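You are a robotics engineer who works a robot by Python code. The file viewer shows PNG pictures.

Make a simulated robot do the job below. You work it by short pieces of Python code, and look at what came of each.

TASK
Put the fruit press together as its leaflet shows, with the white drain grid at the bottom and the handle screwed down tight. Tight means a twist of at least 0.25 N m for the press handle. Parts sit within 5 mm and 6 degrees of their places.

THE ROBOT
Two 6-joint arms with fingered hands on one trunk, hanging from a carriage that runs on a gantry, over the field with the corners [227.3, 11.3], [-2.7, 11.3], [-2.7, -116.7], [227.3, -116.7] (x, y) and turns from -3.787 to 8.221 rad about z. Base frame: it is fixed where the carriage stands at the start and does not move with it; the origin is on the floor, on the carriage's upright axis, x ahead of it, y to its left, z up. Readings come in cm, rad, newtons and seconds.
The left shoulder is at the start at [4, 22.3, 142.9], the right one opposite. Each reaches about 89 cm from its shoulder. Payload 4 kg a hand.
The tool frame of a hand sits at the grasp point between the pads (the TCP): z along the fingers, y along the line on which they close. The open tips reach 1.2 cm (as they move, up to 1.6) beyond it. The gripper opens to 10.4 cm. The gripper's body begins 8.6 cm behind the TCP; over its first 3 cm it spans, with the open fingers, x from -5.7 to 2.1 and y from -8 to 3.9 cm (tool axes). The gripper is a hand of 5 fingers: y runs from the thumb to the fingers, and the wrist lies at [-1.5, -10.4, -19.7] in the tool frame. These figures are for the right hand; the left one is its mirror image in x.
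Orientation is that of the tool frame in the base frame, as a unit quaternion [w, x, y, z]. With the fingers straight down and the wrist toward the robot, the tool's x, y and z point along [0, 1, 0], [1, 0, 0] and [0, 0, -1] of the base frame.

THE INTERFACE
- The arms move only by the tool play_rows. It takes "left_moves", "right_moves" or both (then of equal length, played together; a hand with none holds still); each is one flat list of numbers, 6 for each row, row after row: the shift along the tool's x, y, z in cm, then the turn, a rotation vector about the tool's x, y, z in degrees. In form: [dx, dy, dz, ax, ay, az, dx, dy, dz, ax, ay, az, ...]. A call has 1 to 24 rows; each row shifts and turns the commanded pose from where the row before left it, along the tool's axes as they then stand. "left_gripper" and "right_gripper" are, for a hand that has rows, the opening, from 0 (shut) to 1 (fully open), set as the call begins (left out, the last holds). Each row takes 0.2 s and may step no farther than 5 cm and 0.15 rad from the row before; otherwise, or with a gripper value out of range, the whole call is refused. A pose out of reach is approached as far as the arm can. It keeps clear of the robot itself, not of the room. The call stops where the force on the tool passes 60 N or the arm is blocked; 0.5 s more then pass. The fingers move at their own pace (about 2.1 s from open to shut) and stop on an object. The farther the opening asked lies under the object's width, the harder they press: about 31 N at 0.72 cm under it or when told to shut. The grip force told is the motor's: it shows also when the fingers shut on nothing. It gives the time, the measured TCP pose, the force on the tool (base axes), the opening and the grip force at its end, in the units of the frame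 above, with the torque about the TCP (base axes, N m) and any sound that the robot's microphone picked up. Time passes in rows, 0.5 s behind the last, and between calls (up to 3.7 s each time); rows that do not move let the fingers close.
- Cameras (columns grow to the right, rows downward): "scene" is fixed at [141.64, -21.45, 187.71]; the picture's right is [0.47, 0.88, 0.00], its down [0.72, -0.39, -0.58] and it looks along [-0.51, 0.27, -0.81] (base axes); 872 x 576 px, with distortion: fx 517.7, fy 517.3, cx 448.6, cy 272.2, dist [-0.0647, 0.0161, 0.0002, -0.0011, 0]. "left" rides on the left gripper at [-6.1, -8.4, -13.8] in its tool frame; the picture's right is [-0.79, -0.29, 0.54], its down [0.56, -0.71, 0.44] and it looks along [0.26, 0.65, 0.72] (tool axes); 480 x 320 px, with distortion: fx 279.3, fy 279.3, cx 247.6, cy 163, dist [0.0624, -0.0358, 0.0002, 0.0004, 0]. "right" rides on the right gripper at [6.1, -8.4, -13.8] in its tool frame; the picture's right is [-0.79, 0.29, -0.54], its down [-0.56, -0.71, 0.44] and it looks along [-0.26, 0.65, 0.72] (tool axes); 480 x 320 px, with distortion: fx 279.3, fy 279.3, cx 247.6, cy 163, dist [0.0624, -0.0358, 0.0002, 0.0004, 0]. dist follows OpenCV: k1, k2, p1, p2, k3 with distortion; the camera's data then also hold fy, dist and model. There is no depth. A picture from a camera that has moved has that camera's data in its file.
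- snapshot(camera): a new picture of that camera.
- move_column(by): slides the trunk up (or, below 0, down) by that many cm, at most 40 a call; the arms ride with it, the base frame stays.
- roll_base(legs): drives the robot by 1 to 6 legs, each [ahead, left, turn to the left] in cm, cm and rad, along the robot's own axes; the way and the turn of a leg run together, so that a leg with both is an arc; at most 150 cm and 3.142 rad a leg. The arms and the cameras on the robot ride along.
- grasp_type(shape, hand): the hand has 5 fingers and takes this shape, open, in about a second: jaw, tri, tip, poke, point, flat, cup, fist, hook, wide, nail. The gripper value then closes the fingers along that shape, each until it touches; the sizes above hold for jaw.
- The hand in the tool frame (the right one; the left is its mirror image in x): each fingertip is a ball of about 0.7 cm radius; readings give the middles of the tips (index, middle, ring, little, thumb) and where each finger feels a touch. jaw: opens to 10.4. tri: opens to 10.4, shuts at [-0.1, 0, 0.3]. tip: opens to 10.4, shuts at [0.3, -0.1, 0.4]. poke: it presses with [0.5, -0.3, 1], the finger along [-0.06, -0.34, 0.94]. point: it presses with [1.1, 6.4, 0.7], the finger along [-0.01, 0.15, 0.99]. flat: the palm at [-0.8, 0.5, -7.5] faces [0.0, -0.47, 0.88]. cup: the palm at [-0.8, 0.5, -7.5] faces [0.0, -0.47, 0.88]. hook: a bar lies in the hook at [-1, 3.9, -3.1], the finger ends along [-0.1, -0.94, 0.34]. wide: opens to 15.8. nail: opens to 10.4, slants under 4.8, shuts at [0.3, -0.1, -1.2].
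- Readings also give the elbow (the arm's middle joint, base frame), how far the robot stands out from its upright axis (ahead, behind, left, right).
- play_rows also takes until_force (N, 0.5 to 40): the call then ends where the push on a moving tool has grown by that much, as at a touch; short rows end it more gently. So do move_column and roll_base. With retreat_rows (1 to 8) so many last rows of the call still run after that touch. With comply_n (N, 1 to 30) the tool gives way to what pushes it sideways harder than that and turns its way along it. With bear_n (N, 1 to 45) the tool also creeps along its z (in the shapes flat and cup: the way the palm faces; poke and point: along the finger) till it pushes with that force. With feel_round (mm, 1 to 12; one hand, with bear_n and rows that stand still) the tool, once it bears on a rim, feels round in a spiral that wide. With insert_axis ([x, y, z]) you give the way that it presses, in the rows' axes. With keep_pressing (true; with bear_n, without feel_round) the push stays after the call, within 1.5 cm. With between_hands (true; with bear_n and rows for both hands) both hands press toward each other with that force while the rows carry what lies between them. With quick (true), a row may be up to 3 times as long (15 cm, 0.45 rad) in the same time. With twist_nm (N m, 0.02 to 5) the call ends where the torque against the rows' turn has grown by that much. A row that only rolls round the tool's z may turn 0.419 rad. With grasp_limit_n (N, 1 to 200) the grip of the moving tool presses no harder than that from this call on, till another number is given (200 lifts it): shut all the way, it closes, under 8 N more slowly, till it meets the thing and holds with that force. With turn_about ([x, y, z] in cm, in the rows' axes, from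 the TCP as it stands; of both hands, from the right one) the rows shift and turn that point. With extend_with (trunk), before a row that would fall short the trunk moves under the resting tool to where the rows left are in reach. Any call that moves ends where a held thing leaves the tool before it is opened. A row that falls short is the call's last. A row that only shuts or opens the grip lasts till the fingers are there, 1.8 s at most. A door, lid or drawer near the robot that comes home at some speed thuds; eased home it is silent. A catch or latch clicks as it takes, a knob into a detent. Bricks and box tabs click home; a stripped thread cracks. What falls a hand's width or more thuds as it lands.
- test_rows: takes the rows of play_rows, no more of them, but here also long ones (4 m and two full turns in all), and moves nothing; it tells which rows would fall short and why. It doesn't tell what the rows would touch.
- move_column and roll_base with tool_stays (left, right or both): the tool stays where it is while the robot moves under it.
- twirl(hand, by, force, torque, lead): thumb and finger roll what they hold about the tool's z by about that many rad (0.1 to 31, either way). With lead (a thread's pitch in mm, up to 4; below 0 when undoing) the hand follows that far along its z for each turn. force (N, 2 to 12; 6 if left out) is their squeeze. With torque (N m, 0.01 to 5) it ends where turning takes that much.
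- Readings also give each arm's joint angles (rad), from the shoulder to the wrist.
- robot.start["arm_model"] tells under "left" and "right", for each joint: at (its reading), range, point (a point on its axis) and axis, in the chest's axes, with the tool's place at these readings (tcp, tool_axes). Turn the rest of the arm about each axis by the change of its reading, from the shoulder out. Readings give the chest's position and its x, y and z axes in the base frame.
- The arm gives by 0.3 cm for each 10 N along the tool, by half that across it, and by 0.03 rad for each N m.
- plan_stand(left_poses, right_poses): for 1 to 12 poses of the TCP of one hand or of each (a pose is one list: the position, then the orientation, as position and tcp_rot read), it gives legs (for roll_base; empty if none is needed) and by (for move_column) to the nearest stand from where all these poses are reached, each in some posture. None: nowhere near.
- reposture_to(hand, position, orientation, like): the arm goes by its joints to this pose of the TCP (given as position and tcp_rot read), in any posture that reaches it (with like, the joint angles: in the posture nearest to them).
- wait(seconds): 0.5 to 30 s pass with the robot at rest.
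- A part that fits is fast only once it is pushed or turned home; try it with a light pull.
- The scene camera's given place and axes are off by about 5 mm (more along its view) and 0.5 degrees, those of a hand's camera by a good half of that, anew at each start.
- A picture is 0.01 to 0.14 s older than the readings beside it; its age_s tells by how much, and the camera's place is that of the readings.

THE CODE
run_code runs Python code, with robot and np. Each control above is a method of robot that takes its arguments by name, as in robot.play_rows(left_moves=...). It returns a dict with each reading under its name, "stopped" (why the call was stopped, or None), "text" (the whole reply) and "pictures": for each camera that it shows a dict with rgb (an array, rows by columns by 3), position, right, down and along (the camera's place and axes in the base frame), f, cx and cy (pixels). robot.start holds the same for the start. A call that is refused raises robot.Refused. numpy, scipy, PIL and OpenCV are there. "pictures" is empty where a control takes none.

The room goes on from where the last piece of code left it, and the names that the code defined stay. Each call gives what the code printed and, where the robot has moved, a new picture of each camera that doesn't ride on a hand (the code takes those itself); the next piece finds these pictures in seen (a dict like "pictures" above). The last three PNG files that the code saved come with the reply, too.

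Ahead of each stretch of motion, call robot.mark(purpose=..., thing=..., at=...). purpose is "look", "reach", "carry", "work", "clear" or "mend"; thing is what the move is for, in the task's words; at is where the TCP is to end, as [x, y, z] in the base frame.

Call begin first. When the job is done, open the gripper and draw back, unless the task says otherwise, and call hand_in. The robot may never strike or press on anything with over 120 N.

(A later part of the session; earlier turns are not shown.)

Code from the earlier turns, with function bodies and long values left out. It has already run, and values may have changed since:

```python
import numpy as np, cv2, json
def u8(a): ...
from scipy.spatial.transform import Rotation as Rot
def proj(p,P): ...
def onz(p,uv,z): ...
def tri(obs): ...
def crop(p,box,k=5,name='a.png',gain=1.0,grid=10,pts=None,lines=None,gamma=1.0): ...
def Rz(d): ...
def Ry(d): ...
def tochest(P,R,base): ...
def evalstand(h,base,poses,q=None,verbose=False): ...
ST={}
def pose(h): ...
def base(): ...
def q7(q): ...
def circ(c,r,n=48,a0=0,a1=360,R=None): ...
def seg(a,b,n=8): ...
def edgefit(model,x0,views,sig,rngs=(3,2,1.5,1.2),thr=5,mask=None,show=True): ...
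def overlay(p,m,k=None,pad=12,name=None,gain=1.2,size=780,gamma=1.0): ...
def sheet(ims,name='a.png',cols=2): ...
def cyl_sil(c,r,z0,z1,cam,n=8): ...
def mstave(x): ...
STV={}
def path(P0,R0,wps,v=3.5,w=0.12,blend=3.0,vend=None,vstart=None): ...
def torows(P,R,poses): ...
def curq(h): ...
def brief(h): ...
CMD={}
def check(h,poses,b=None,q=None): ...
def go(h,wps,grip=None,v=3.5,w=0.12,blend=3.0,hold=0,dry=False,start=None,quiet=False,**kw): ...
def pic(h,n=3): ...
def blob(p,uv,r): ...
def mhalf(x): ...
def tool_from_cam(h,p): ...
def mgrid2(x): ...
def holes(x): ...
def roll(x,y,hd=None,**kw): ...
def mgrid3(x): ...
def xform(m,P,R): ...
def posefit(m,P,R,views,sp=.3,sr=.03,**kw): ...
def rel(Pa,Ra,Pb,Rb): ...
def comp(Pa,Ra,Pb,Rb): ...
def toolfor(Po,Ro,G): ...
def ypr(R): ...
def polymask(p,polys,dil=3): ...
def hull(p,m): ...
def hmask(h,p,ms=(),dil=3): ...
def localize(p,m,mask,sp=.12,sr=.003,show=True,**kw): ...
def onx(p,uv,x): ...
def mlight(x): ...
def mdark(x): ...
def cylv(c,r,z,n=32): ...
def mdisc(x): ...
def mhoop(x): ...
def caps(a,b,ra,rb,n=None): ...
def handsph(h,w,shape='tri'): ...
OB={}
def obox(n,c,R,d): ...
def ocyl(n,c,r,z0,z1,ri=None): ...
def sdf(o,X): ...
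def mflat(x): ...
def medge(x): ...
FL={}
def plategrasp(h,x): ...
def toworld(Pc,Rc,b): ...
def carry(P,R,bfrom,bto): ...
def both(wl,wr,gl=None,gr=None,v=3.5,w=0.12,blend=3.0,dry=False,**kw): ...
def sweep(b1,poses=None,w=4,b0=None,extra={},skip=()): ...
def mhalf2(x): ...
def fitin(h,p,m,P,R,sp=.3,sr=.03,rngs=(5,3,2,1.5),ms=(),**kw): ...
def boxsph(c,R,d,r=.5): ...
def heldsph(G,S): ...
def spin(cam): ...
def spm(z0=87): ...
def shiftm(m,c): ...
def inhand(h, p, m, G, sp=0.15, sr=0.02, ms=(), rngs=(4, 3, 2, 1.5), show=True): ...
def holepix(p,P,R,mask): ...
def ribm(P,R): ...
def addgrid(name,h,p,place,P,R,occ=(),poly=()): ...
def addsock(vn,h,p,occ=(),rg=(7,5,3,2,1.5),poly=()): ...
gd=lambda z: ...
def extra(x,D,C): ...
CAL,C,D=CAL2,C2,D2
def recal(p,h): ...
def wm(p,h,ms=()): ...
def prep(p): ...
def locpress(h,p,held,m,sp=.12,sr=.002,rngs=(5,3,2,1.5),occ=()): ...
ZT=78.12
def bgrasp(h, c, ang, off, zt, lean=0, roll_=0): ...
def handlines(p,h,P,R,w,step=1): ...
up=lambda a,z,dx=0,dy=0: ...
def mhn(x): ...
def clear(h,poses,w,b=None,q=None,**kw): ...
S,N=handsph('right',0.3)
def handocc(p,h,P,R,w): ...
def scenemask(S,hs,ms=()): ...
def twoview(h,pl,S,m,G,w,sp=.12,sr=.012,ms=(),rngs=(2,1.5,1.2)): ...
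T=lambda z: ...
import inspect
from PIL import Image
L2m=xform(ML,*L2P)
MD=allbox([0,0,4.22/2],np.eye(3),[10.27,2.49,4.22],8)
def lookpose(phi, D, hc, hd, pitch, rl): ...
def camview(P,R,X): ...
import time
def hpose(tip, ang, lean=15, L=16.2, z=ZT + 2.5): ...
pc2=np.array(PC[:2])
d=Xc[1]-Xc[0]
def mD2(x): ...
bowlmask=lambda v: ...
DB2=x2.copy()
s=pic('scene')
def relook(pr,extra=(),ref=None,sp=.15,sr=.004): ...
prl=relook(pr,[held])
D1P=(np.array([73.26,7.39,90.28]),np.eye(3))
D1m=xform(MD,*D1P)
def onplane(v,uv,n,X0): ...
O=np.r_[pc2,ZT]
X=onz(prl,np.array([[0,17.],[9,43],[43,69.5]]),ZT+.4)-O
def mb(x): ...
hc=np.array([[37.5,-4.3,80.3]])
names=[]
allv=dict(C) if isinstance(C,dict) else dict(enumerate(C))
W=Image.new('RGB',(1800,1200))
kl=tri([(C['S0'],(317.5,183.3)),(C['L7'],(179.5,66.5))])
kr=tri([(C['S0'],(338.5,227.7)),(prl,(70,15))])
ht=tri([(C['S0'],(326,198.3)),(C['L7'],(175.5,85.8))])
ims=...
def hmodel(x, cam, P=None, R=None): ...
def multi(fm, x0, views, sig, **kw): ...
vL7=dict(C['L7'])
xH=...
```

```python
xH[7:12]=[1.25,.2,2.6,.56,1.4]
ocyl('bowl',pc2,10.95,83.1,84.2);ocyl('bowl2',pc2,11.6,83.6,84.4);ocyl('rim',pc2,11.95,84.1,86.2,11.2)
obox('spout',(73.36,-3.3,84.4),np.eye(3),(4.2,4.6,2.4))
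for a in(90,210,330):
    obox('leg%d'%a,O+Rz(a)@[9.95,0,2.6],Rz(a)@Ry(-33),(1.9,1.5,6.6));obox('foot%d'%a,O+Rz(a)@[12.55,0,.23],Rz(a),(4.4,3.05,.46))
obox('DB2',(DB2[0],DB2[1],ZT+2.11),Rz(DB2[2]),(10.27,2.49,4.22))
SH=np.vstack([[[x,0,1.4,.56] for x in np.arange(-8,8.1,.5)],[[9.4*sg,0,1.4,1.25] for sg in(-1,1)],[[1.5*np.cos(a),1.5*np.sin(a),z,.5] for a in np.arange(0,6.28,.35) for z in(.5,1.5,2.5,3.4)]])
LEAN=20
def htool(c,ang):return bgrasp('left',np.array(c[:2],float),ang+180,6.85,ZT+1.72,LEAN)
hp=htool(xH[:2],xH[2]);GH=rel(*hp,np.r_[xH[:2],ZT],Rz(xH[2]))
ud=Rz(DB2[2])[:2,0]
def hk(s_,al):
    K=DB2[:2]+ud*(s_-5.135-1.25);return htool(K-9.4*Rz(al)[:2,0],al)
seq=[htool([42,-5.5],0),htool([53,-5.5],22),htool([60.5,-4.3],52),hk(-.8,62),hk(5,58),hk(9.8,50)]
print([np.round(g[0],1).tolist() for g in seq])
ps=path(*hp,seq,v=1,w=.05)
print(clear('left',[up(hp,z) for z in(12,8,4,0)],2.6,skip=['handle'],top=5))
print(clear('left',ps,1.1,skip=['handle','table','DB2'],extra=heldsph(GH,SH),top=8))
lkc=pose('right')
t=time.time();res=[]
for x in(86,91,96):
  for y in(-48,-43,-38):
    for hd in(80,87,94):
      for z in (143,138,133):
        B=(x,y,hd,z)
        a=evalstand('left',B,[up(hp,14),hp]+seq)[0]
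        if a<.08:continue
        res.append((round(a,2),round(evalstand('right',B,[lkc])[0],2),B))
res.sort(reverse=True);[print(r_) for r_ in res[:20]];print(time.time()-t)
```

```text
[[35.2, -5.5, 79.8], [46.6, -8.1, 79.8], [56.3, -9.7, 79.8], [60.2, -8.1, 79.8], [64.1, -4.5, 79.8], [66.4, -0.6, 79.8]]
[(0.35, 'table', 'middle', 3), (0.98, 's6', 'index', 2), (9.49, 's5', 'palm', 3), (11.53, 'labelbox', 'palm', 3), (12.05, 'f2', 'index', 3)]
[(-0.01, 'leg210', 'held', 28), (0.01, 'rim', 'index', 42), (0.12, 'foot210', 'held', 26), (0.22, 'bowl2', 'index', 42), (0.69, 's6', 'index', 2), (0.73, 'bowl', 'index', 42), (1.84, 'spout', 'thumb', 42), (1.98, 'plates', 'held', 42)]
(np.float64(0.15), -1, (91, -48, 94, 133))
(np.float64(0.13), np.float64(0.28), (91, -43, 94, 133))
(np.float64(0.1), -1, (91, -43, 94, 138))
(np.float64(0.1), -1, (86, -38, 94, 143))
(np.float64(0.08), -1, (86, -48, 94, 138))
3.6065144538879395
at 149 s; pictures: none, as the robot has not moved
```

```python
t=time.time();res=[]
for x in(66,72,78,84):
  for y in(-44,-38,-32,-26):
    for hd in(90,100,110,120):
        B=(x,y,hd,143)
        a=evalstand('left',B,[up(hp,18),hp,seq[0]])[0]
        if a<.1:continue
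        b=evalstand('right',B,[lkc])[0]
        res.append((round(min(a,b),2),round(a,2),round(b,2),B))
res.sort(reverse=True);[print(r_) for r_ in res[:12]];print(time.time()-t)
print(evalstand('left',base(),seq[1:],verbose=True)[0])
```

```text
(np.float64(0.46), np.float64(0.52), np.float64(0.46), (84, -32, 110, 143))
(np.float64(0.44), np.float64(0.56), np.float64(0.44), (84, -26, 110, 143))
(np.float64(0.24), np.float64(0.62), np.float64(0.24), (78, -32, 110, 143))
(-1, np.float64(0.66), -1, (72, -44, 100, 143))
(-1, np.float64(0.62), -1, (78, -26, 120, 143))
(-1, np.float64(0.62), -1, (78, -38, 100, 143))
(-1, np.float64(0.61), -1, (78, -38, 110, 143))
(-1, np.float64(0.58), -1, (78, -32, 120, 143))
(-1, np.float64(0.58), -1, (72, -38, 110, 143))
(-1, np.float64(0.56), -1, (72, -44, 90, 143))
(-1, np.float64(0.55), -1, (66, -44, 100, 143))
(-1, np.float64(0.54), -1, (84, -26, 120, 143))
2.9920098781585693
[ 0.209  0.655  0.759  1.492 -0.759 -0.749] 0.72 0.12
[-0.269  0.419  1.401  0.225 -0.439  0.848] 0.82 0.24
[-0.267  0.274  1.424 -0.182 -0.519  1.225] 0.68 0.26
[-0.209  0.175  1.425 -0.193 -0.55   1.091] 0.58 0.27
[-0.124  0.132  1.392 -0.057 -0.563  0.827] 0.53 0.29
0.30171335820113737
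at 149 s; pictures: none, as the robot has not moved
```

```python
B3=(85,-31,110,143.)
print(evalstand('left',B3,[up(hp,18),hp,seq[0]])[0],evalstand('right',B3,[lkc])[0])
b0=base()
for t_ in np.linspace(0,1,5):
    b=tuple(np.array(b0)*(1-t_)+np.array(B3)*t_);print(round(evalstand('right',b,[lkc])[0],2),end=' ')
pre=up(hp,17,0,-1)
Lw=toworld(*tochest(*pre,B3),b0);print(Lw[0],ypr(Lw[1]))
CMD.clear();P0,R0=pose('left')
wp=[(P0+[-.3,0,3],R0),(P0+[-5,-3,6.5],R0),Lw]
ps=go('left',wp,dry=True,blend=1.5);print(clear('left',ps,3.7,skip=['D1']),clear('left',ps[1:],3.7))
robot.mark(purpose='clear',thing='first dark block',at=list(np.round(Lw[0],1)))
r=go('left',[(P0+[0,0,.05],R0)],grip=.34,hold=2)
```

```text
0.4897108251220912 0.4762688048079067
0.47 0.56 0.6 0.56 0.48 [58.501 -4.619 96.78 ] [ 173.278   20.    -180.   ]
rows 8 ok True (np.float64(0.66), np.float64(0.3), array([-0.087,  0.863,  1.683,  1.391, -1.041, -0.331]))
[(1.14, 'spindle', 'index', 0), (2.83, 'L1', 'middle', 0), (4.92, 'L2', 'index', 0), (6.21, 'hB', 'thumb', 0)] [(1.75, 'D1', 'middle', 0), (2.38, 'spindle', 'index', 0), (5.31, 'L1', 'middle', 0), (7.4, 'L2', 'index', 0)]
left t 150.5 P [69.64  7.36 93.59] yaw 88.4 z-axis [ 0.211  0.021 -0.977] F [-0.7, -0.2, 0.1] T [-0.01, -0.02, 0.01] w 3.68 g 0.1 stopped: None
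    left_mean force: [-0.2, -0.28, 0.32]
    right_mean force: [-0.2, 0.06, 0.15]
    left joints allow a turn about the tool's z of: [1.745, -3.142]
at 151 s; pictures: scene
```

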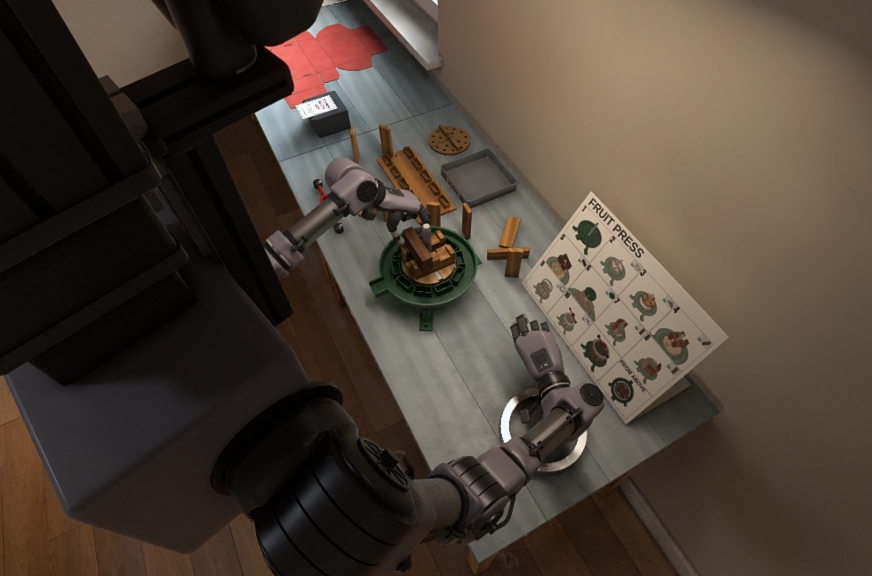

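```python
wp=[(P0+[-.5,0,3],R0),(P0+[-5,-4,5],R0),Lw]
ps=go('left',wp,dry=True,blend=1.5);print(clear('left',ps[1:],3.7))
r=go('left',wp,blend=1.5)
p=pic('left');pr=pic('right',6);s=pic('scene')
prl=relook(pr,[D1m])
P3,R3=posefit(MD,*D1P,[dict(p,mask=hmask('left',p)),dict(prl,mask=polymask(prl,[hull(prl,L2m)],1)),s],.2,.02,rngs=(3,2,1.5));print('D1',P3,ypr(R3))
crop(prl,(130,0,220,90),k=9,name='a.png',gamma=.7,grid=20,lines=[l for l,_ in xform(MD,P3,R3)])
Image.fromarray(u8(p['rgb'])).resize((1440,960),Image.BICUBIC).save('b.png');pLeftFront=p
sweep(B3,w=3.7)
```

```text
rows 8 ok True (np.float64(0.66), np.float64(0.3), array([-0.087,  0.863,  1.683,  1.391, -1.041, -0.331]))
[(1.36, 'D1', 'middle', 0), (2.45, 'spindle', 'index', 0), (4.96, 'L1', 'index', 0), (7.17, 'L2', 'index', 0)]
left t 152.6 P [58.5  -4.89 96.71] yaw 83.4 z-axis [ 0.343 -0.03  -0.939] F [-0.6, 0.8, -0.3] T [0.02, -0.01, 0.0] w 3.68 g 0.1 stopped: None
    left joints allow a turn about the tool's z of: [1.222, -2.094]
n [46] med 0.27512945787037196 x [-0.233  0.029  0.223 -0.003 -0.001 -0.003]
n [59, 34, 69] med 0.27472510232404285 x [-0.075 -0.104  0.181 -0.012  0.014  0.012]
D1 [73.185  7.286 90.461] [ 0.711  0.821 -0.696]
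sweep left [(6.97, 's6', 'middle', 0), (11.21, 'D1', 'index', 0), (11.4, 's7', 'middle', 0)]
sweep right [(0.58, 'rim', 'cam', 0), (2.02, 'bowl2', 'cam', 0), (2.61, 'bowl', 'cam', 0)]
at 153 s; pictures: scene, a.png, b.png
```

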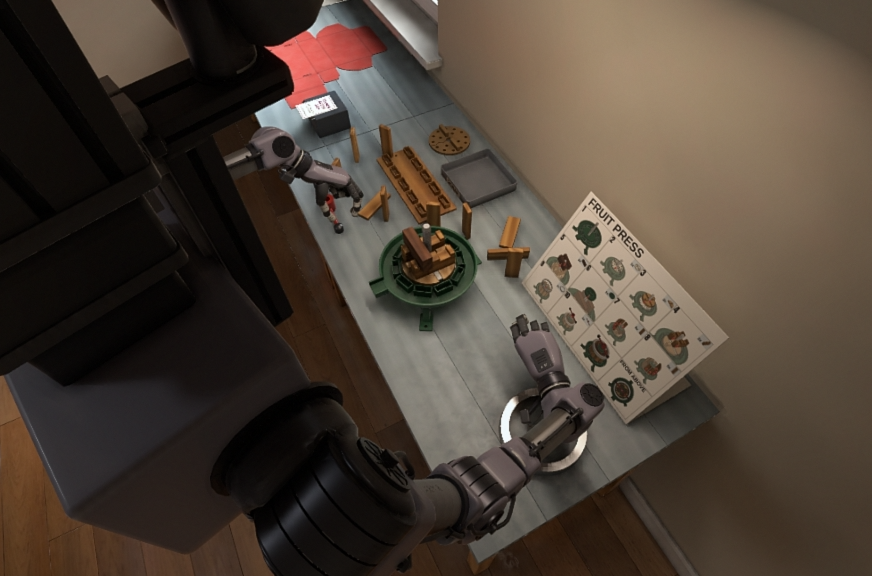

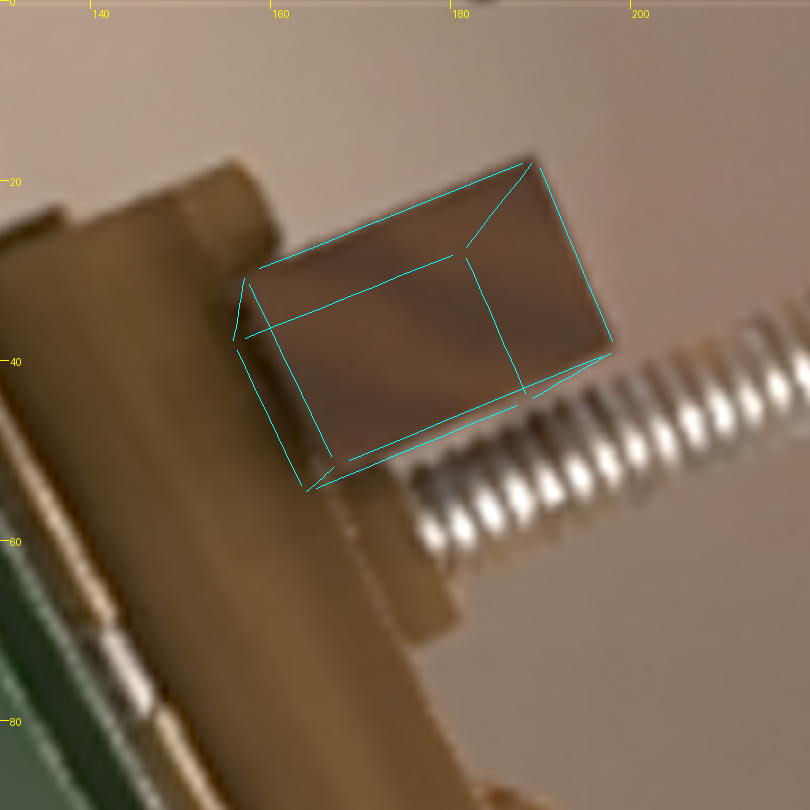

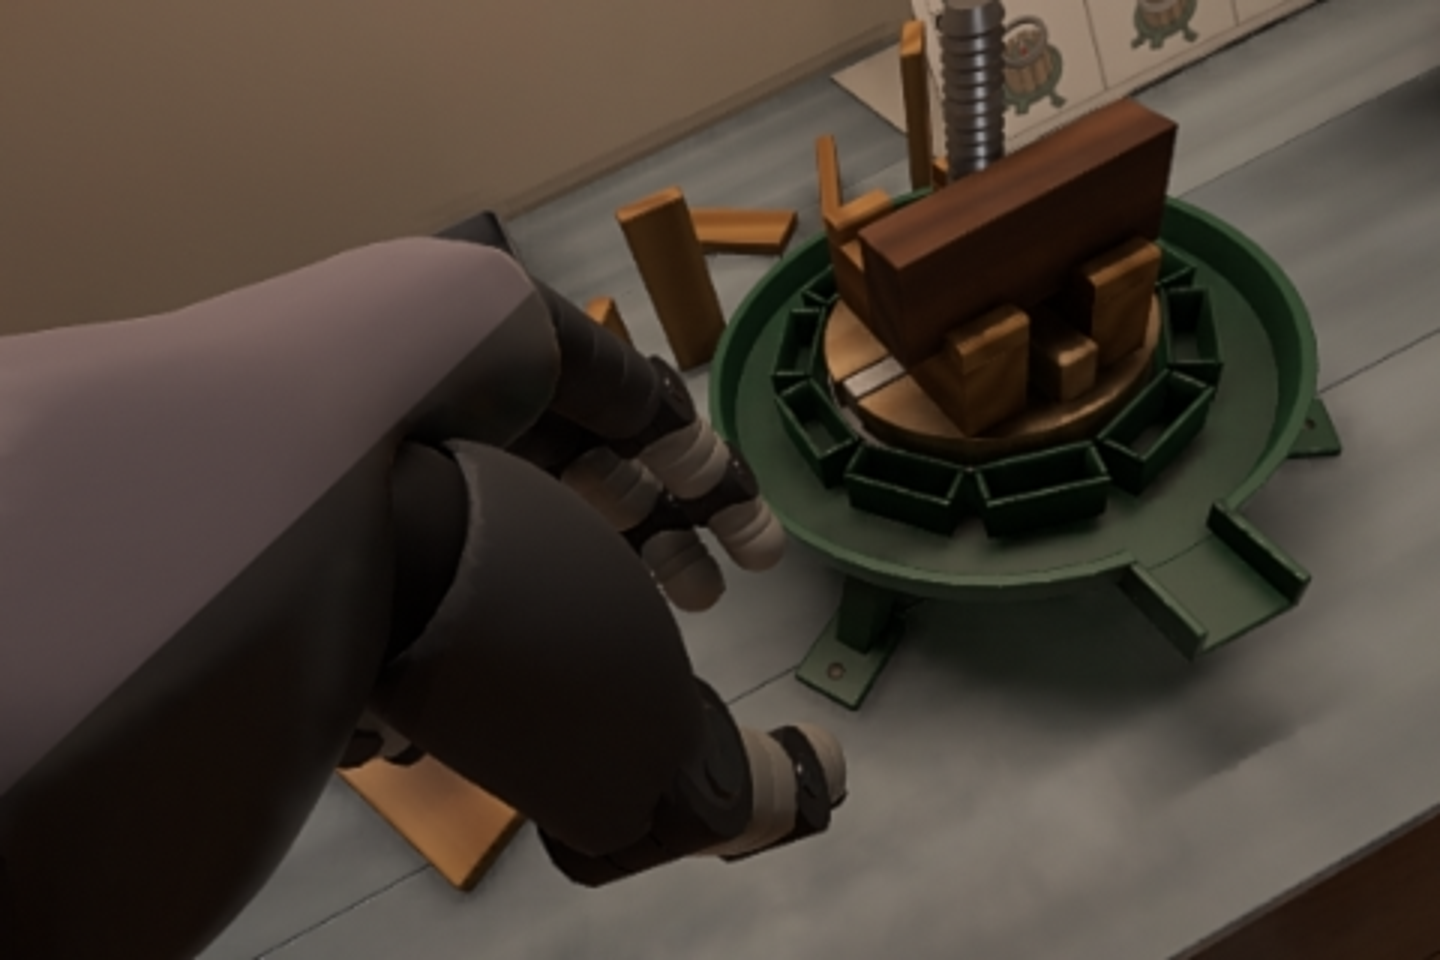

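```python
D1P=(np.array([73.22,7.33,90.3]),Rz(.5));D1m=xform(MD,*D1P);obox('D1',(73.22,7.33,92.41),Rz(.5),(10.27,2.49,4.22))
robot.mark(purpose='reach',thing='press handle (as a poker for the dark block under the press)',at=list(np.round(hp[0],1)))
r=roll(*B3[:3],tool_stays='right')
print(pose('right')[0],pose('left')[0],ST['time_s'])
p=pic('left');s=pic('scene')
Image.fromarray(u8(p['rgb'])).resize((1440,960),Image.BICUBIC).save('a.png')
```

```text
base [ 84.64 -31.05 110.11 143.03] None []
[101.43  19.41  88.37] [30.32 -5.22 96.7 ] 158.4
at 158 s; pictures: scene, a.png
```

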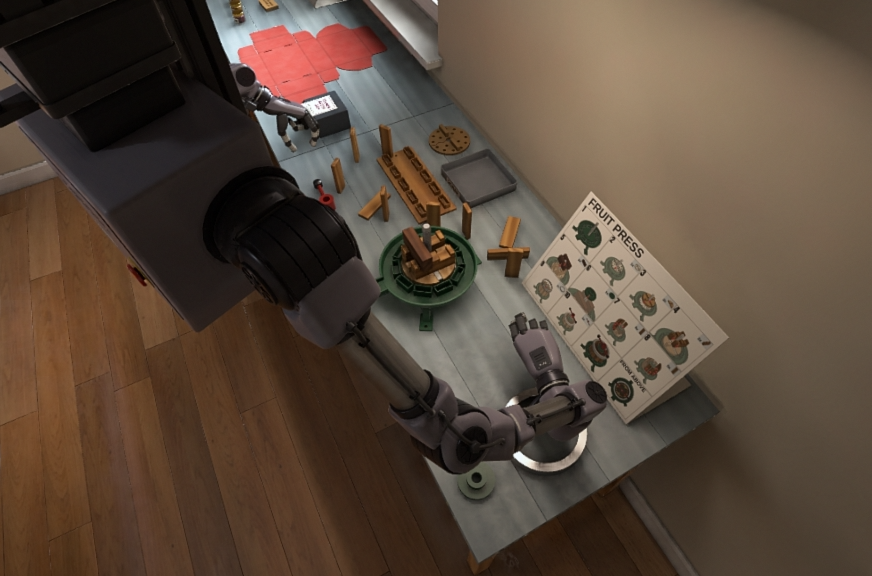

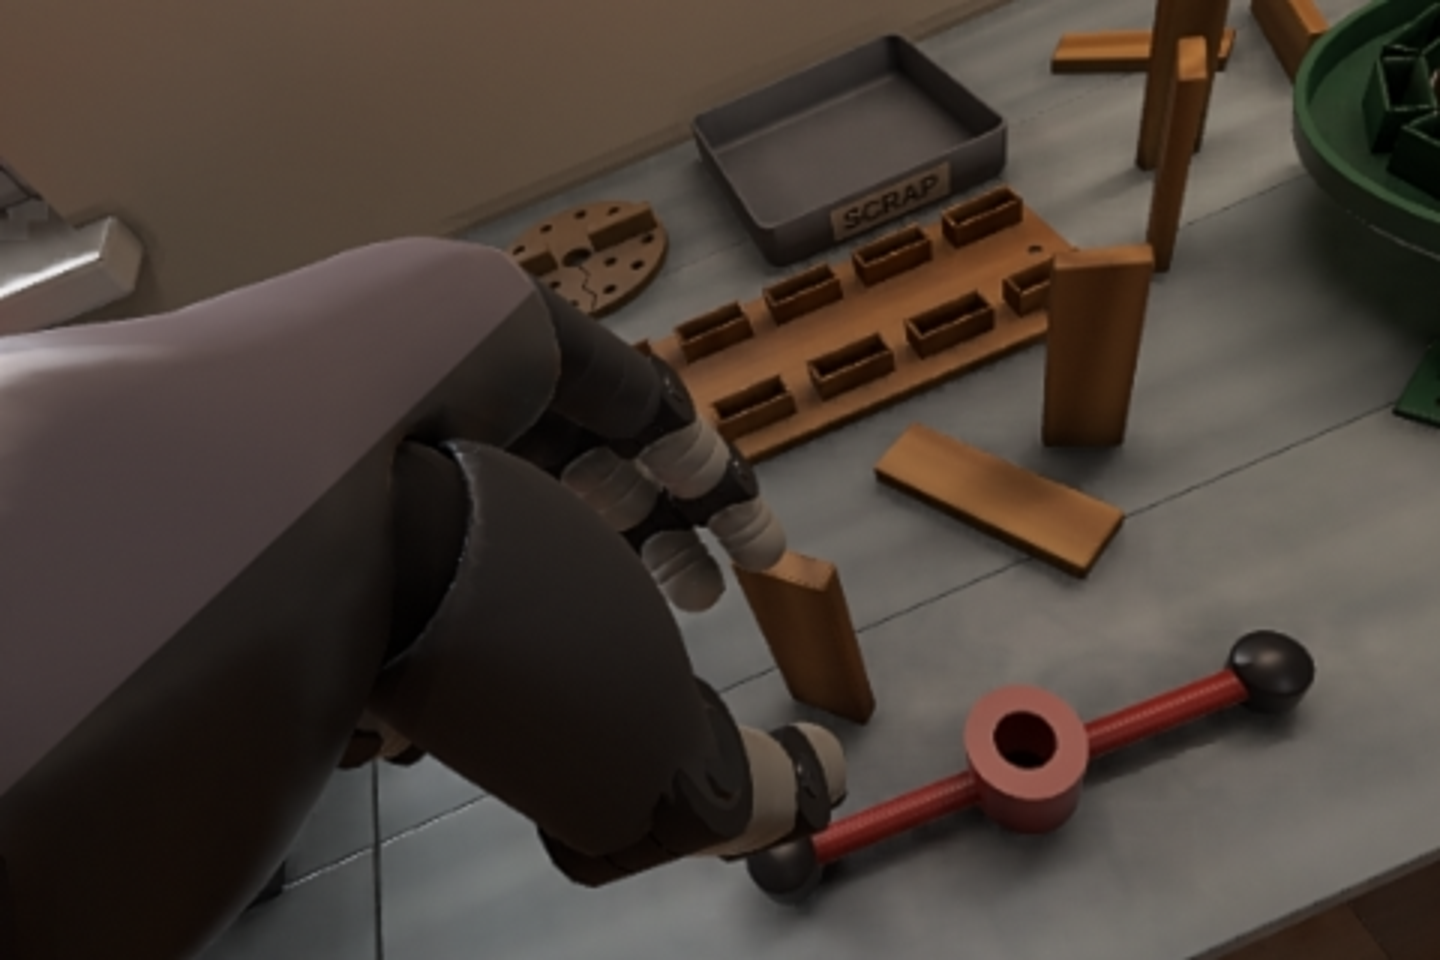

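```python
print(STV,FL)
pH=dict(p,mask=hmask('left',p))
xH2=multi(hmodel,xH,[C['S0'],vL7,pH],[.3,.3,2,.1,.2,.1,.2,.1,.3,.3,.1,.3],rngs=(3,2,1.5,1.2))
xH3=multi(hmodel,xH2,[pH],[.3,.3,2]+[.01]*9,rngs=(2,1.5,1.2))
crop(p,(230,180,450,320),k=6,name='a.png',gamma=.7,lines=[l for l,_ in hmodel(xH2,p['position'])])
```

```text
{'s1': array([81.921, 29.329, 57.222, 78.17 ,  3.465,  1.065, 10.792]), 's2': array([64.423, 25.727, -5.978, 78.141,  3.429,  1.143, 10.801]), 's3': array([58.979, 18.702, 55.162, 78.127,  3.474,  1.066, 10.86 ]), 's4': array([25.945, 19.617, 30.335, 79.032,  3.418,  1.078, 10.764]), 's5': array([ 21.991,  10.93 , -28.399,  78.02 ,   3.416,   1.071,  10.765]), 's6': array([ 32.312,   1.776, -45.838,  78.182,   3.42 ,   1.071,  10.758]), 's7': array([ 48.426,   9.1  , -30.204,  78.113,   3.415,   1.101,  10.756])} {'f1': array([ 69.768,  36.35 , -44.7  ,  78.214]), 'f2': array([ 43.101,   7.814, 119.661,  78.121]), 'e1': array([76.5  , 31.456, 65.611, 78.182])}
n [91, 35, 97] med 0.2537191228325425 x [37.488 -4.024 -2.043  2.057  3.847  0.979  9.504  1.333  0.381  2.6    0.545  1.454]
n [96] med 0.186600567989743 x [37.475 -4.006 -2.069  2.065  3.853  0.988  9.505  1.341  0.38   2.6    0.542  1.449]
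at 158 s; pictures: a.png
```

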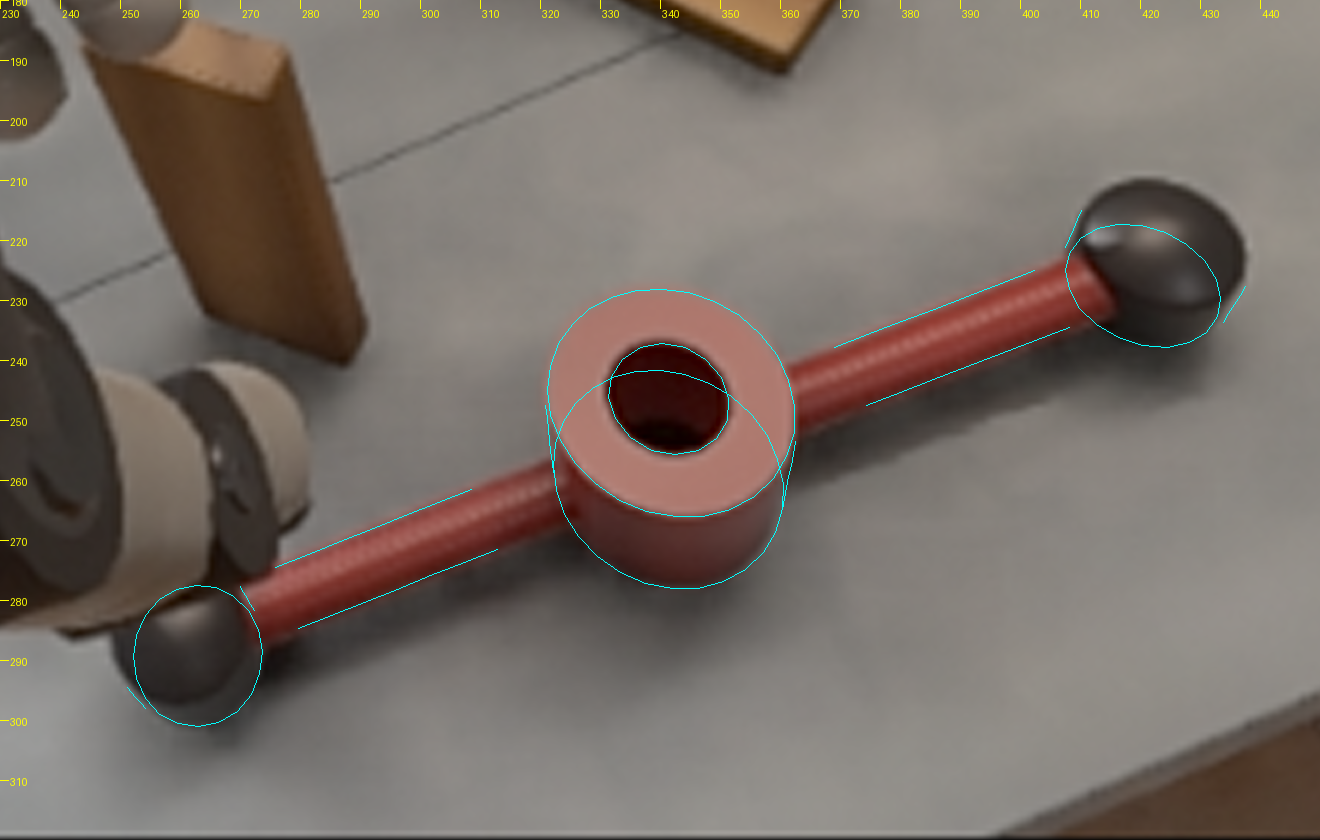

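```python
xH=xH2.copy()
x6=edgefit(mstave,STV['s6'],[pH,C['S0']],[.2,.2,3,.02,.02,.02,.02]);x7=edgefit(mstave,STV['s7'],[pH,C['S0']],[.2,.2,3,.02,.02,.02,.02]);xf2=edgefit(mflat,FL['f2'],[pH,C['S0']],[.2,.2,3,.02])
def htool(c,ang):return bgrasp('left',np.array(c[:2],float),ang+180,6.85,ZT+1.85,LEAN)
hp=htool(xH[:2],xH[2]);print(hp[0])
CMD.clear()
wp=[up(hp,5,-.8,-.7),up(hp,2,-.1,-.1),hp]
ps=go('left',wp,dry=True,v=2.8,blend=1);print(clear('left',ps,2.6,skip=['handle']))
r=go('left',wp,v=2.8,blend=1,grip=.25)
p=pic('left')
Image.fromarray(u8(p['rgb'])).resize((1440,960),Image.BICUBIC).save('a.png')
pq=dict(p,mask=hmask('left',p))
xH4=multi(hmodel,xH,[pq],[.3,.3,2]+[.01]*9,rngs=(5,3,2,1.5))
Pt,Rt=tool_from_cam('left',p);GH=rel(Pt,Rt,np.r_[xH4[:2],ZT],Rz(xH4[2]));print(GH[0]+GH[1]@[-6.85,0,1.45])
```

```text
n [22, 53] med 0.22011042764436822 x [ 32.052   1.871 -44.885  78.007   3.397   1.061  10.754]
n [52, 48] med 0.2578704355992478 x [ 48.3     9.229 -30.409  78.133   3.548   1.085  10.824]
n [46, 50] med 0.27310482635974404 x [ 42.915   7.919 120.627  77.981]
[30.642 -3.779 79.97 ]
rows 8 ok True (np.float64(0.87), np.float64(0.2), array([ 0.217,  0.508,  0.957,  1.287, -1.031, -0.902]))
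[(0.48, 'table', 'middle', 7), (1.01, 's6', 'index', 7), (9.34, 's5', 'palm', 7), (11.36, 'labelbox', 'palm', 7)]
left t 160.3 P [30.78 -3.63 80.03] yaw 88.2 z-axis [ 0.342 -0.011 -0.939] F [0.3, 0.7, -0.7] T [0.03, 0.01, -0.02] w 2.53 g 0.1 stopped: None
    left joints allow a turn about the tool's z of: [0.175, -2.443]
n [74] med 0.12570722033625545 x [37.493 -3.973 -2.152  2.053  3.844  1.022  9.502  1.336  0.38   2.6    0.542  1.32 ]
[ 0.384 -0.237  0.312]
at 160 s; pictures: scene, a.png
```

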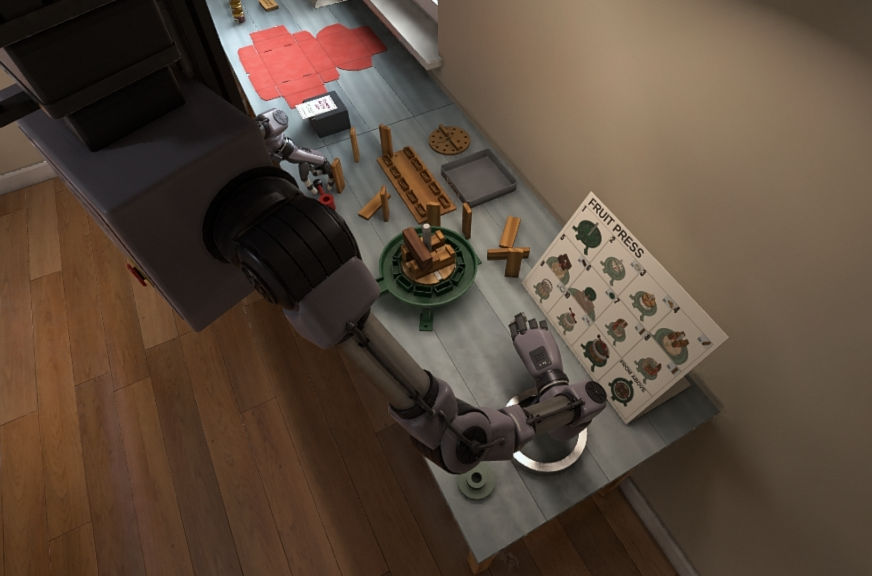

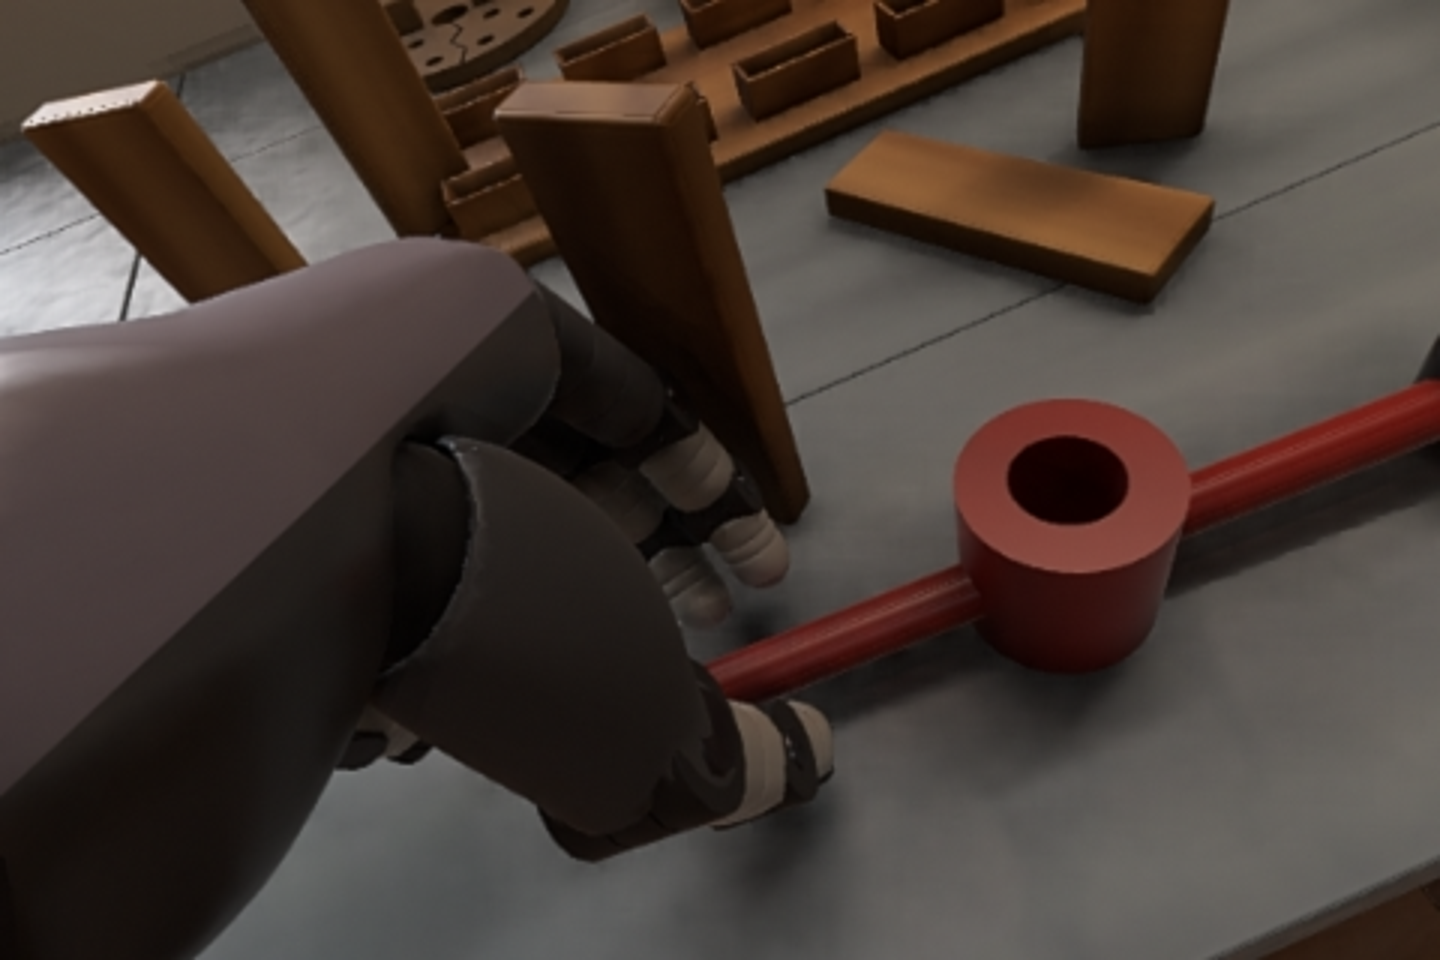

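```python
P0,R0=CMD['left']
g=(P0+[0,-.1,-.12],R0)
r=go('left',[g],grip=0,hold=4)
p=pic('left');pq=dict(p,mask=hmask('left',p))
def hfit(views,P,R,sp=.3,sr=.03,rngs=(5,3,2,1.5)):
    f=lambda x,c:hmodel(xH,c,P+x[:3],Rot.from_rotvec(x[3:]).as_matrix()@R)
    x=multi(f,np.zeros(6),views,[sp]*3+[sr]*3,rngs=rngs);return P+x[:3],Rot.from_rotvec(x[3:]).as_matrix()@R
Ph,Rh=hfit([pq],np.r_[xH4[:2],ZT],Rz(xH4[2]),rngs=(8,5,3,2));print(Ph,ypr(Rh))
overlay(p,hmodel(xH,p['position'],Ph,Rh),name='a.png',gain=1.8,size=900)
```

```text
left t 161.8 P [30.79 -3.68 79.98] yaw 88.4 z-axis [ 0.342 -0.011 -0.939] F [0.5, 1.1, 0.1] T [-0.01, -0.05, -0.01] w 0.91 g 30.9 stopped: None
    left_mean force: [-0.03, 0.29, -0.03]
    left_touch: [[-0.55, 0.26, 0.49], [0.9, 0.36, 0.27], -, -, [0.07, -0.77, 0.41]]
    right_mean force: [0.2, 0.31, -0.25]
    left joints allow a turn about the tool's z of: [0.175, -2.443]
n [70] med 0.19054140281371926 x [ 0.038 -0.161  0.028  0.007  0.001 -0.015]
[37.531 -4.134 78.148] [-3.034  0.066  0.371]
at 162 s; pictures: scene, a.png
```

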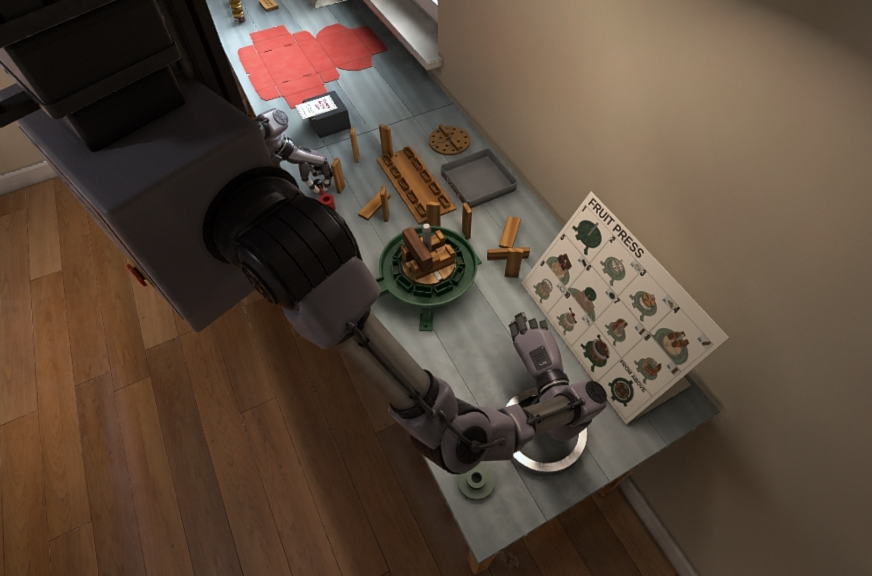

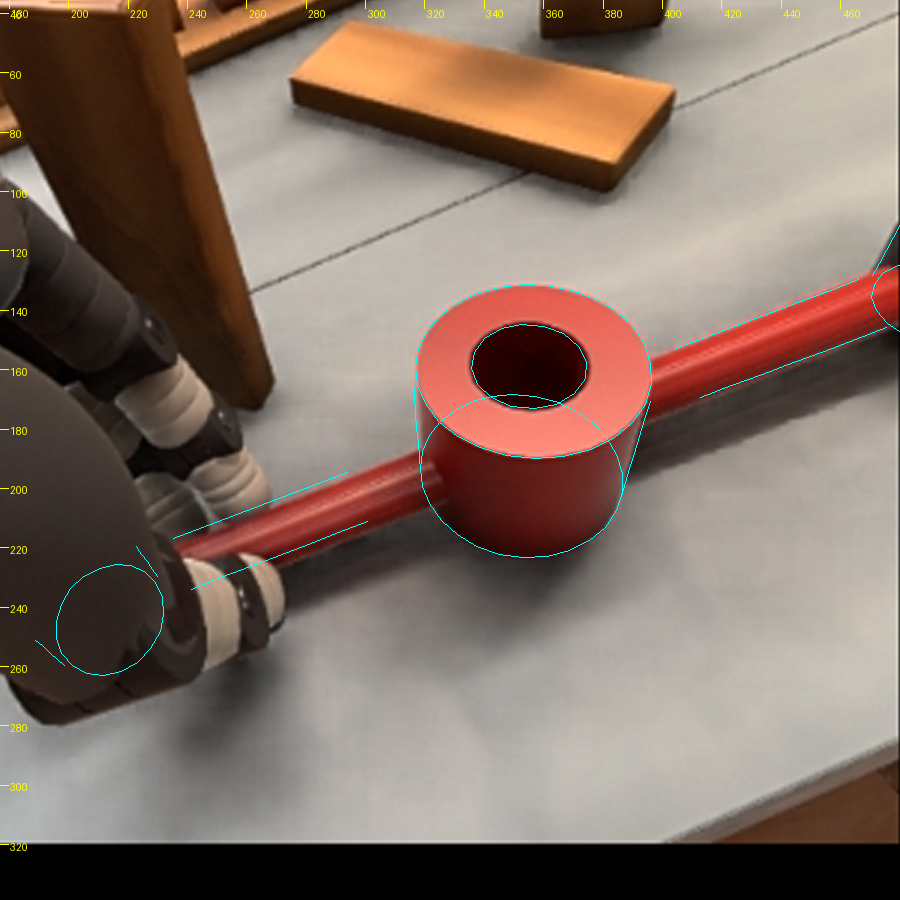

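```python
OB.pop('handle')
GH=rel(*CMD['left'],np.r_[Ph[:2],ZT],Rz(ypr(Rh)[0]))
def hh(c,a,z=0):return toolfor(np.r_[c[:2],ZT+z],Rz(a),GH)
robot.mark(purpose='carry',thing='press handle (as a poker)',at=[60,-8,80])
wp=[hh([37.3,-5.2],3,.4),hh([39,-5.6],10,.5)]
ps=go('left',wp,dry=True,v=1.2,w=.06,blend=.7);print(clear('left',ps,1.1,skip=['table'],extra=heldsph(GH,SH)))
r=go('left',wp,v=1.2,w=.06,blend=.7,hold=1)
p=pic('left');pq=dict(p,mask=hmask('left',p))
Ph,Rh=hfit([pq],*comp(*CMD['left'],*GH),rngs=(10,5,3,2));print(Ph,ypr(Rh))
overlay(p,hmodel(xH,p['position'],Ph,Rh),name='a.png',gain=1.8,size=900)
```

```text
rows 6 ok True (np.float64(0.92), np.float64(0.21), array([-0.062,  0.542,  1.298,  1.222, -0.811, -0.534]))
[(1.79, 's6', 'index', 0), (6.16, 'f2', 'held', 3), (10.05, 's5', 'palm', 0), (10.57, 's7', 'held', 5)]
left t 163.7 P [32.1  -6.78 80.79] yaw 100.9 z-axis [ 0.335  0.06  -0.94 ] F [-3.0, 1.8, 4.4] T [0.01, 0.03, -0.03] w 0.12 g 5.5 stopped: None
    left_touch: [-, [1.11, 0.16, 0.7], -, -, [0.23, -0.5, 0.67]]
    left joints allow a turn about the tool's z of: [0.698, -2.793]
n [68] med 0.46625544543730035 x [-0.329 -0.342 -0.034 -0.08  -0.06   0.005]
[38.671 -5.942 78.586] [10.414 -2.546 -5.141]
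at 164 s; pictures: scene, a.png
```

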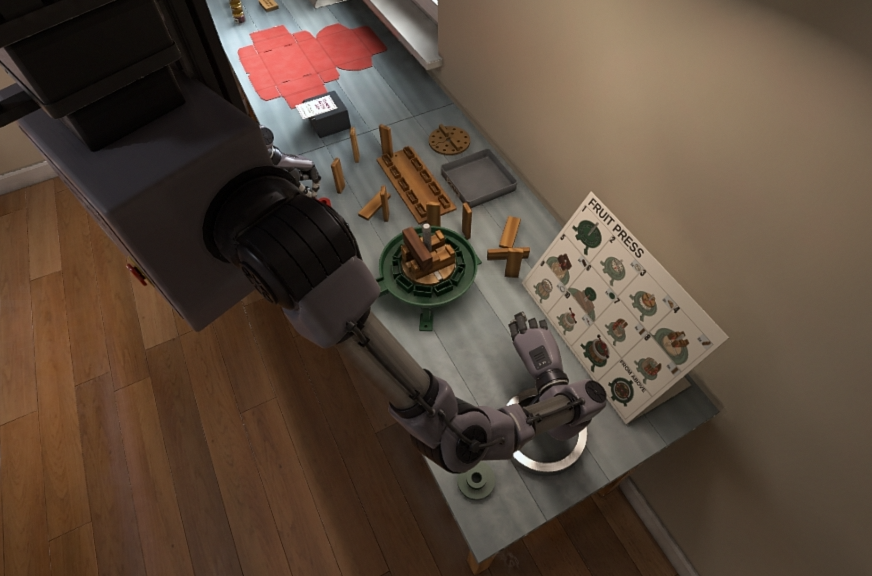

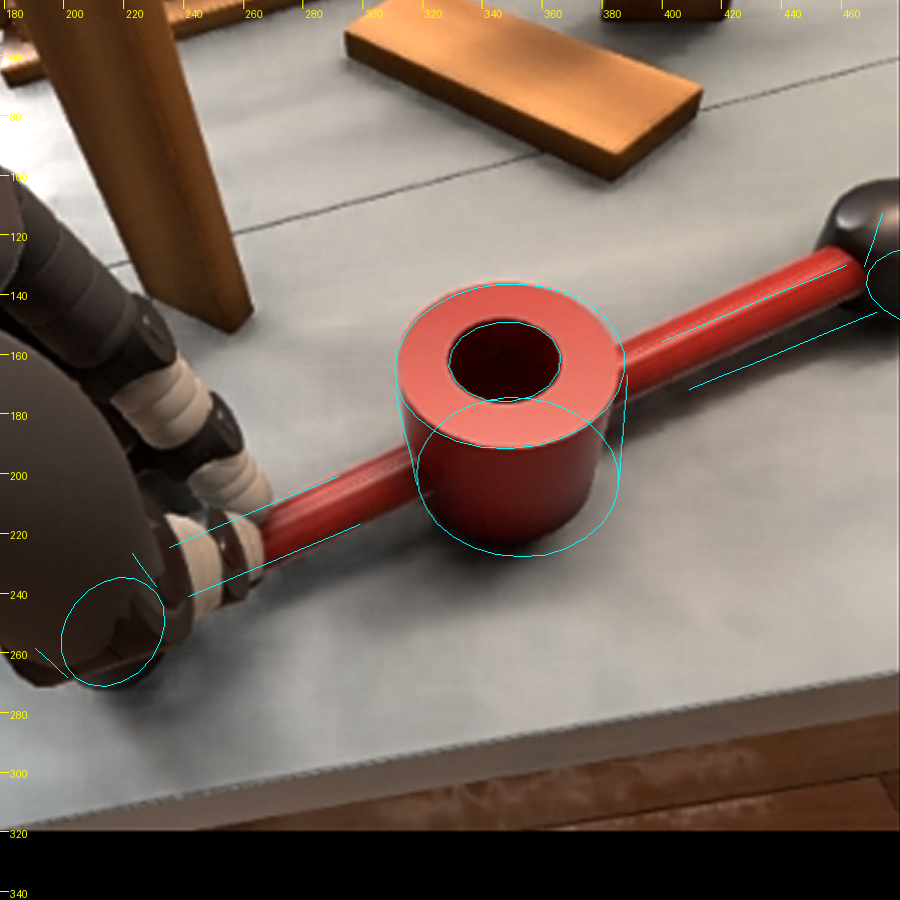

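```python
def hfit3(views,x0,rngs=(8,5,3,2,1.5),sig=(.5,.5,4)):
    return multi(lambda x,c:hmodel(np.r_[x,xH[3:]],c),x0,views,sig,rngs=rngs)
Xk=onz(p,np.array([[348.,161.5]]),ZT+3.85)[0];Xr=onz(p,np.array([[458.,129.]]),ZT+1.45)[0];print(Xk,Xr,np.degrees(np.arctan2(*(Xr-Xk)[1::-1])))
x3=hfit3([pq],[Xk[0],Xk[1],np.degrees(np.arctan2(*(Xr-Xk)[1::-1]))],rngs=(4,3,2,1.5))
overlay(p,hmodel(np.r_[x3,xH[3:]],p['position']),name='a.png',gain=1.8,size=900)
print(ST['left_fingertips'],tool_from_cam('left',p)[0],pose('left')[0])
LEAN=12
def htool(c,ang):return bgrasp('left',np.array(c[:2],float),ang+180,6.8,ZT+1.5,LEAN)
hp=htool(x3[:2],x3[2]);print(hp[0],check('left',path(*pose('left'),[hp])))
S,N=handsph('left',2.6);X=S[:,:3]@hp[1].T+hp[0];kn=np.r_[x3[:2]-9.5*Rz(x3[2])[:2,0]]
d=sdf(('cyl',kn,1.33,ZT+.3,ZT+2.6,None),X)-S[:,3];print([(n,round(d[N==n].min(),2)) for n in set(N)])
S,N=handsph('left',1.0);X=S[:,:3]@hp[1].T+hp[0]
d=sdf(('cyl',kn,1.33,ZT+.3,ZT+2.6,None),X)-S[:,3];print([(n,round(d[N==n].min(),2)) for n in set(N)])
```

```text
Traceback (most recent call last):
  File "code123", line 3, in <module>
    Xk=onz(p,np.array([[348.,161.5]]),ZT+3.85)[0];Xr=onz(p,np.array([[458.,129.]]),ZT+1.45)[0];print(Xk,Xr,np.degrees(np.arctan2(*(Xr-Xk)[1::-1])))
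                                                                                                                                  ~~~~~~~^^^^^^^
IndexError: invalid index to scalar variable.
at 164 s; pictures: none, as the robot has not moved
```

```python
Xk=np.ravel(onz(p,np.array([[348.,161.5]]),ZT+3.85));Xr=np.ravel(onz(p,np.array([[458.,129.]]),ZT+1.45));a_=np.degrees(np.arctan2(*(Xr-Xk)[1::-1]));print(Xk,Xr,a_)
x3=hfit3([pq],[Xk[0],Xk[1],a_],rngs=(4,3,2,1.5))
overlay(p,hmodel(np.r_[x3,xH[3:]],p['position']),name='a.png',gain=1.8,size=900)
print(ST['left_fingertips'],tool_from_cam('left',p)[0],pose('left')[0])
LEAN=12
def htool(c,ang):return bgrasp('left',np.array(c[:2],float),ang+180,6.8,ZT+1.5,LEAN)
hp=htool(x3[:2],x3[2]);print(hp[0],check('left',path(*pose('left'),[hp])))
kn=np.r_[x3[:2]-9.5*Rz(x3[2])[:2,0]]
for w_ in(2.6,1.0):
    S,N=handsph('left',w_);X=S[:,:3]@hp[1].T+hp[0]
    d=sdf(('cyl',kn,1.33,ZT+.3,ZT+2.6,None),X)-S[:,3];print([(str(n),round(d[N==n].min(),2)) for n in set(N)])
```

```text
[38.618 -5.305 81.97 ] [46.477 -3.083 79.57 ] 15.782283868087728
n [71] med 0.24346122710913876 x [38.552 -5.313 14.069]
[[-0.6, 0.34, 0.28], [1.01, 0.6, 0.38], [2.71, -0.63, -6.16], [4.14, -0.87, -6.82], [0.07, -0.72, 0.25]] [32.274 -6.775 80.76 ] [32.1  -6.78 80.79]
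[31.956 -6.966 79.62 ] (True, (np.float64(0.88), np.float64(0.26), array([-0.113,  0.477,  1.38 ,  0.935, -0.718, -0.375])))
[('wrist', np.float64(8.4)), ('ring', np.float64(0.56)), ('middle', np.float64(0.64)), ('cam', np.float64(14.1)), ('palm', np.float64(4.66)), ('index', np.float64(2.04)), ('thumb', np.float64(1.43)), ('little', np.float64(1.2))]
[('wrist', np.float64(8.4)), ('ring', np.float64(0.56)), ('middle', np.float64(0.13)), ('cam', np.float64(14.1)), ('palm', np.float64(4.66)), ('index', np.float64(1.66)), ('thumb', np.float64(0.91)), ('little', np.float64(1.2))]
at 164 s; pictures: a.png
```

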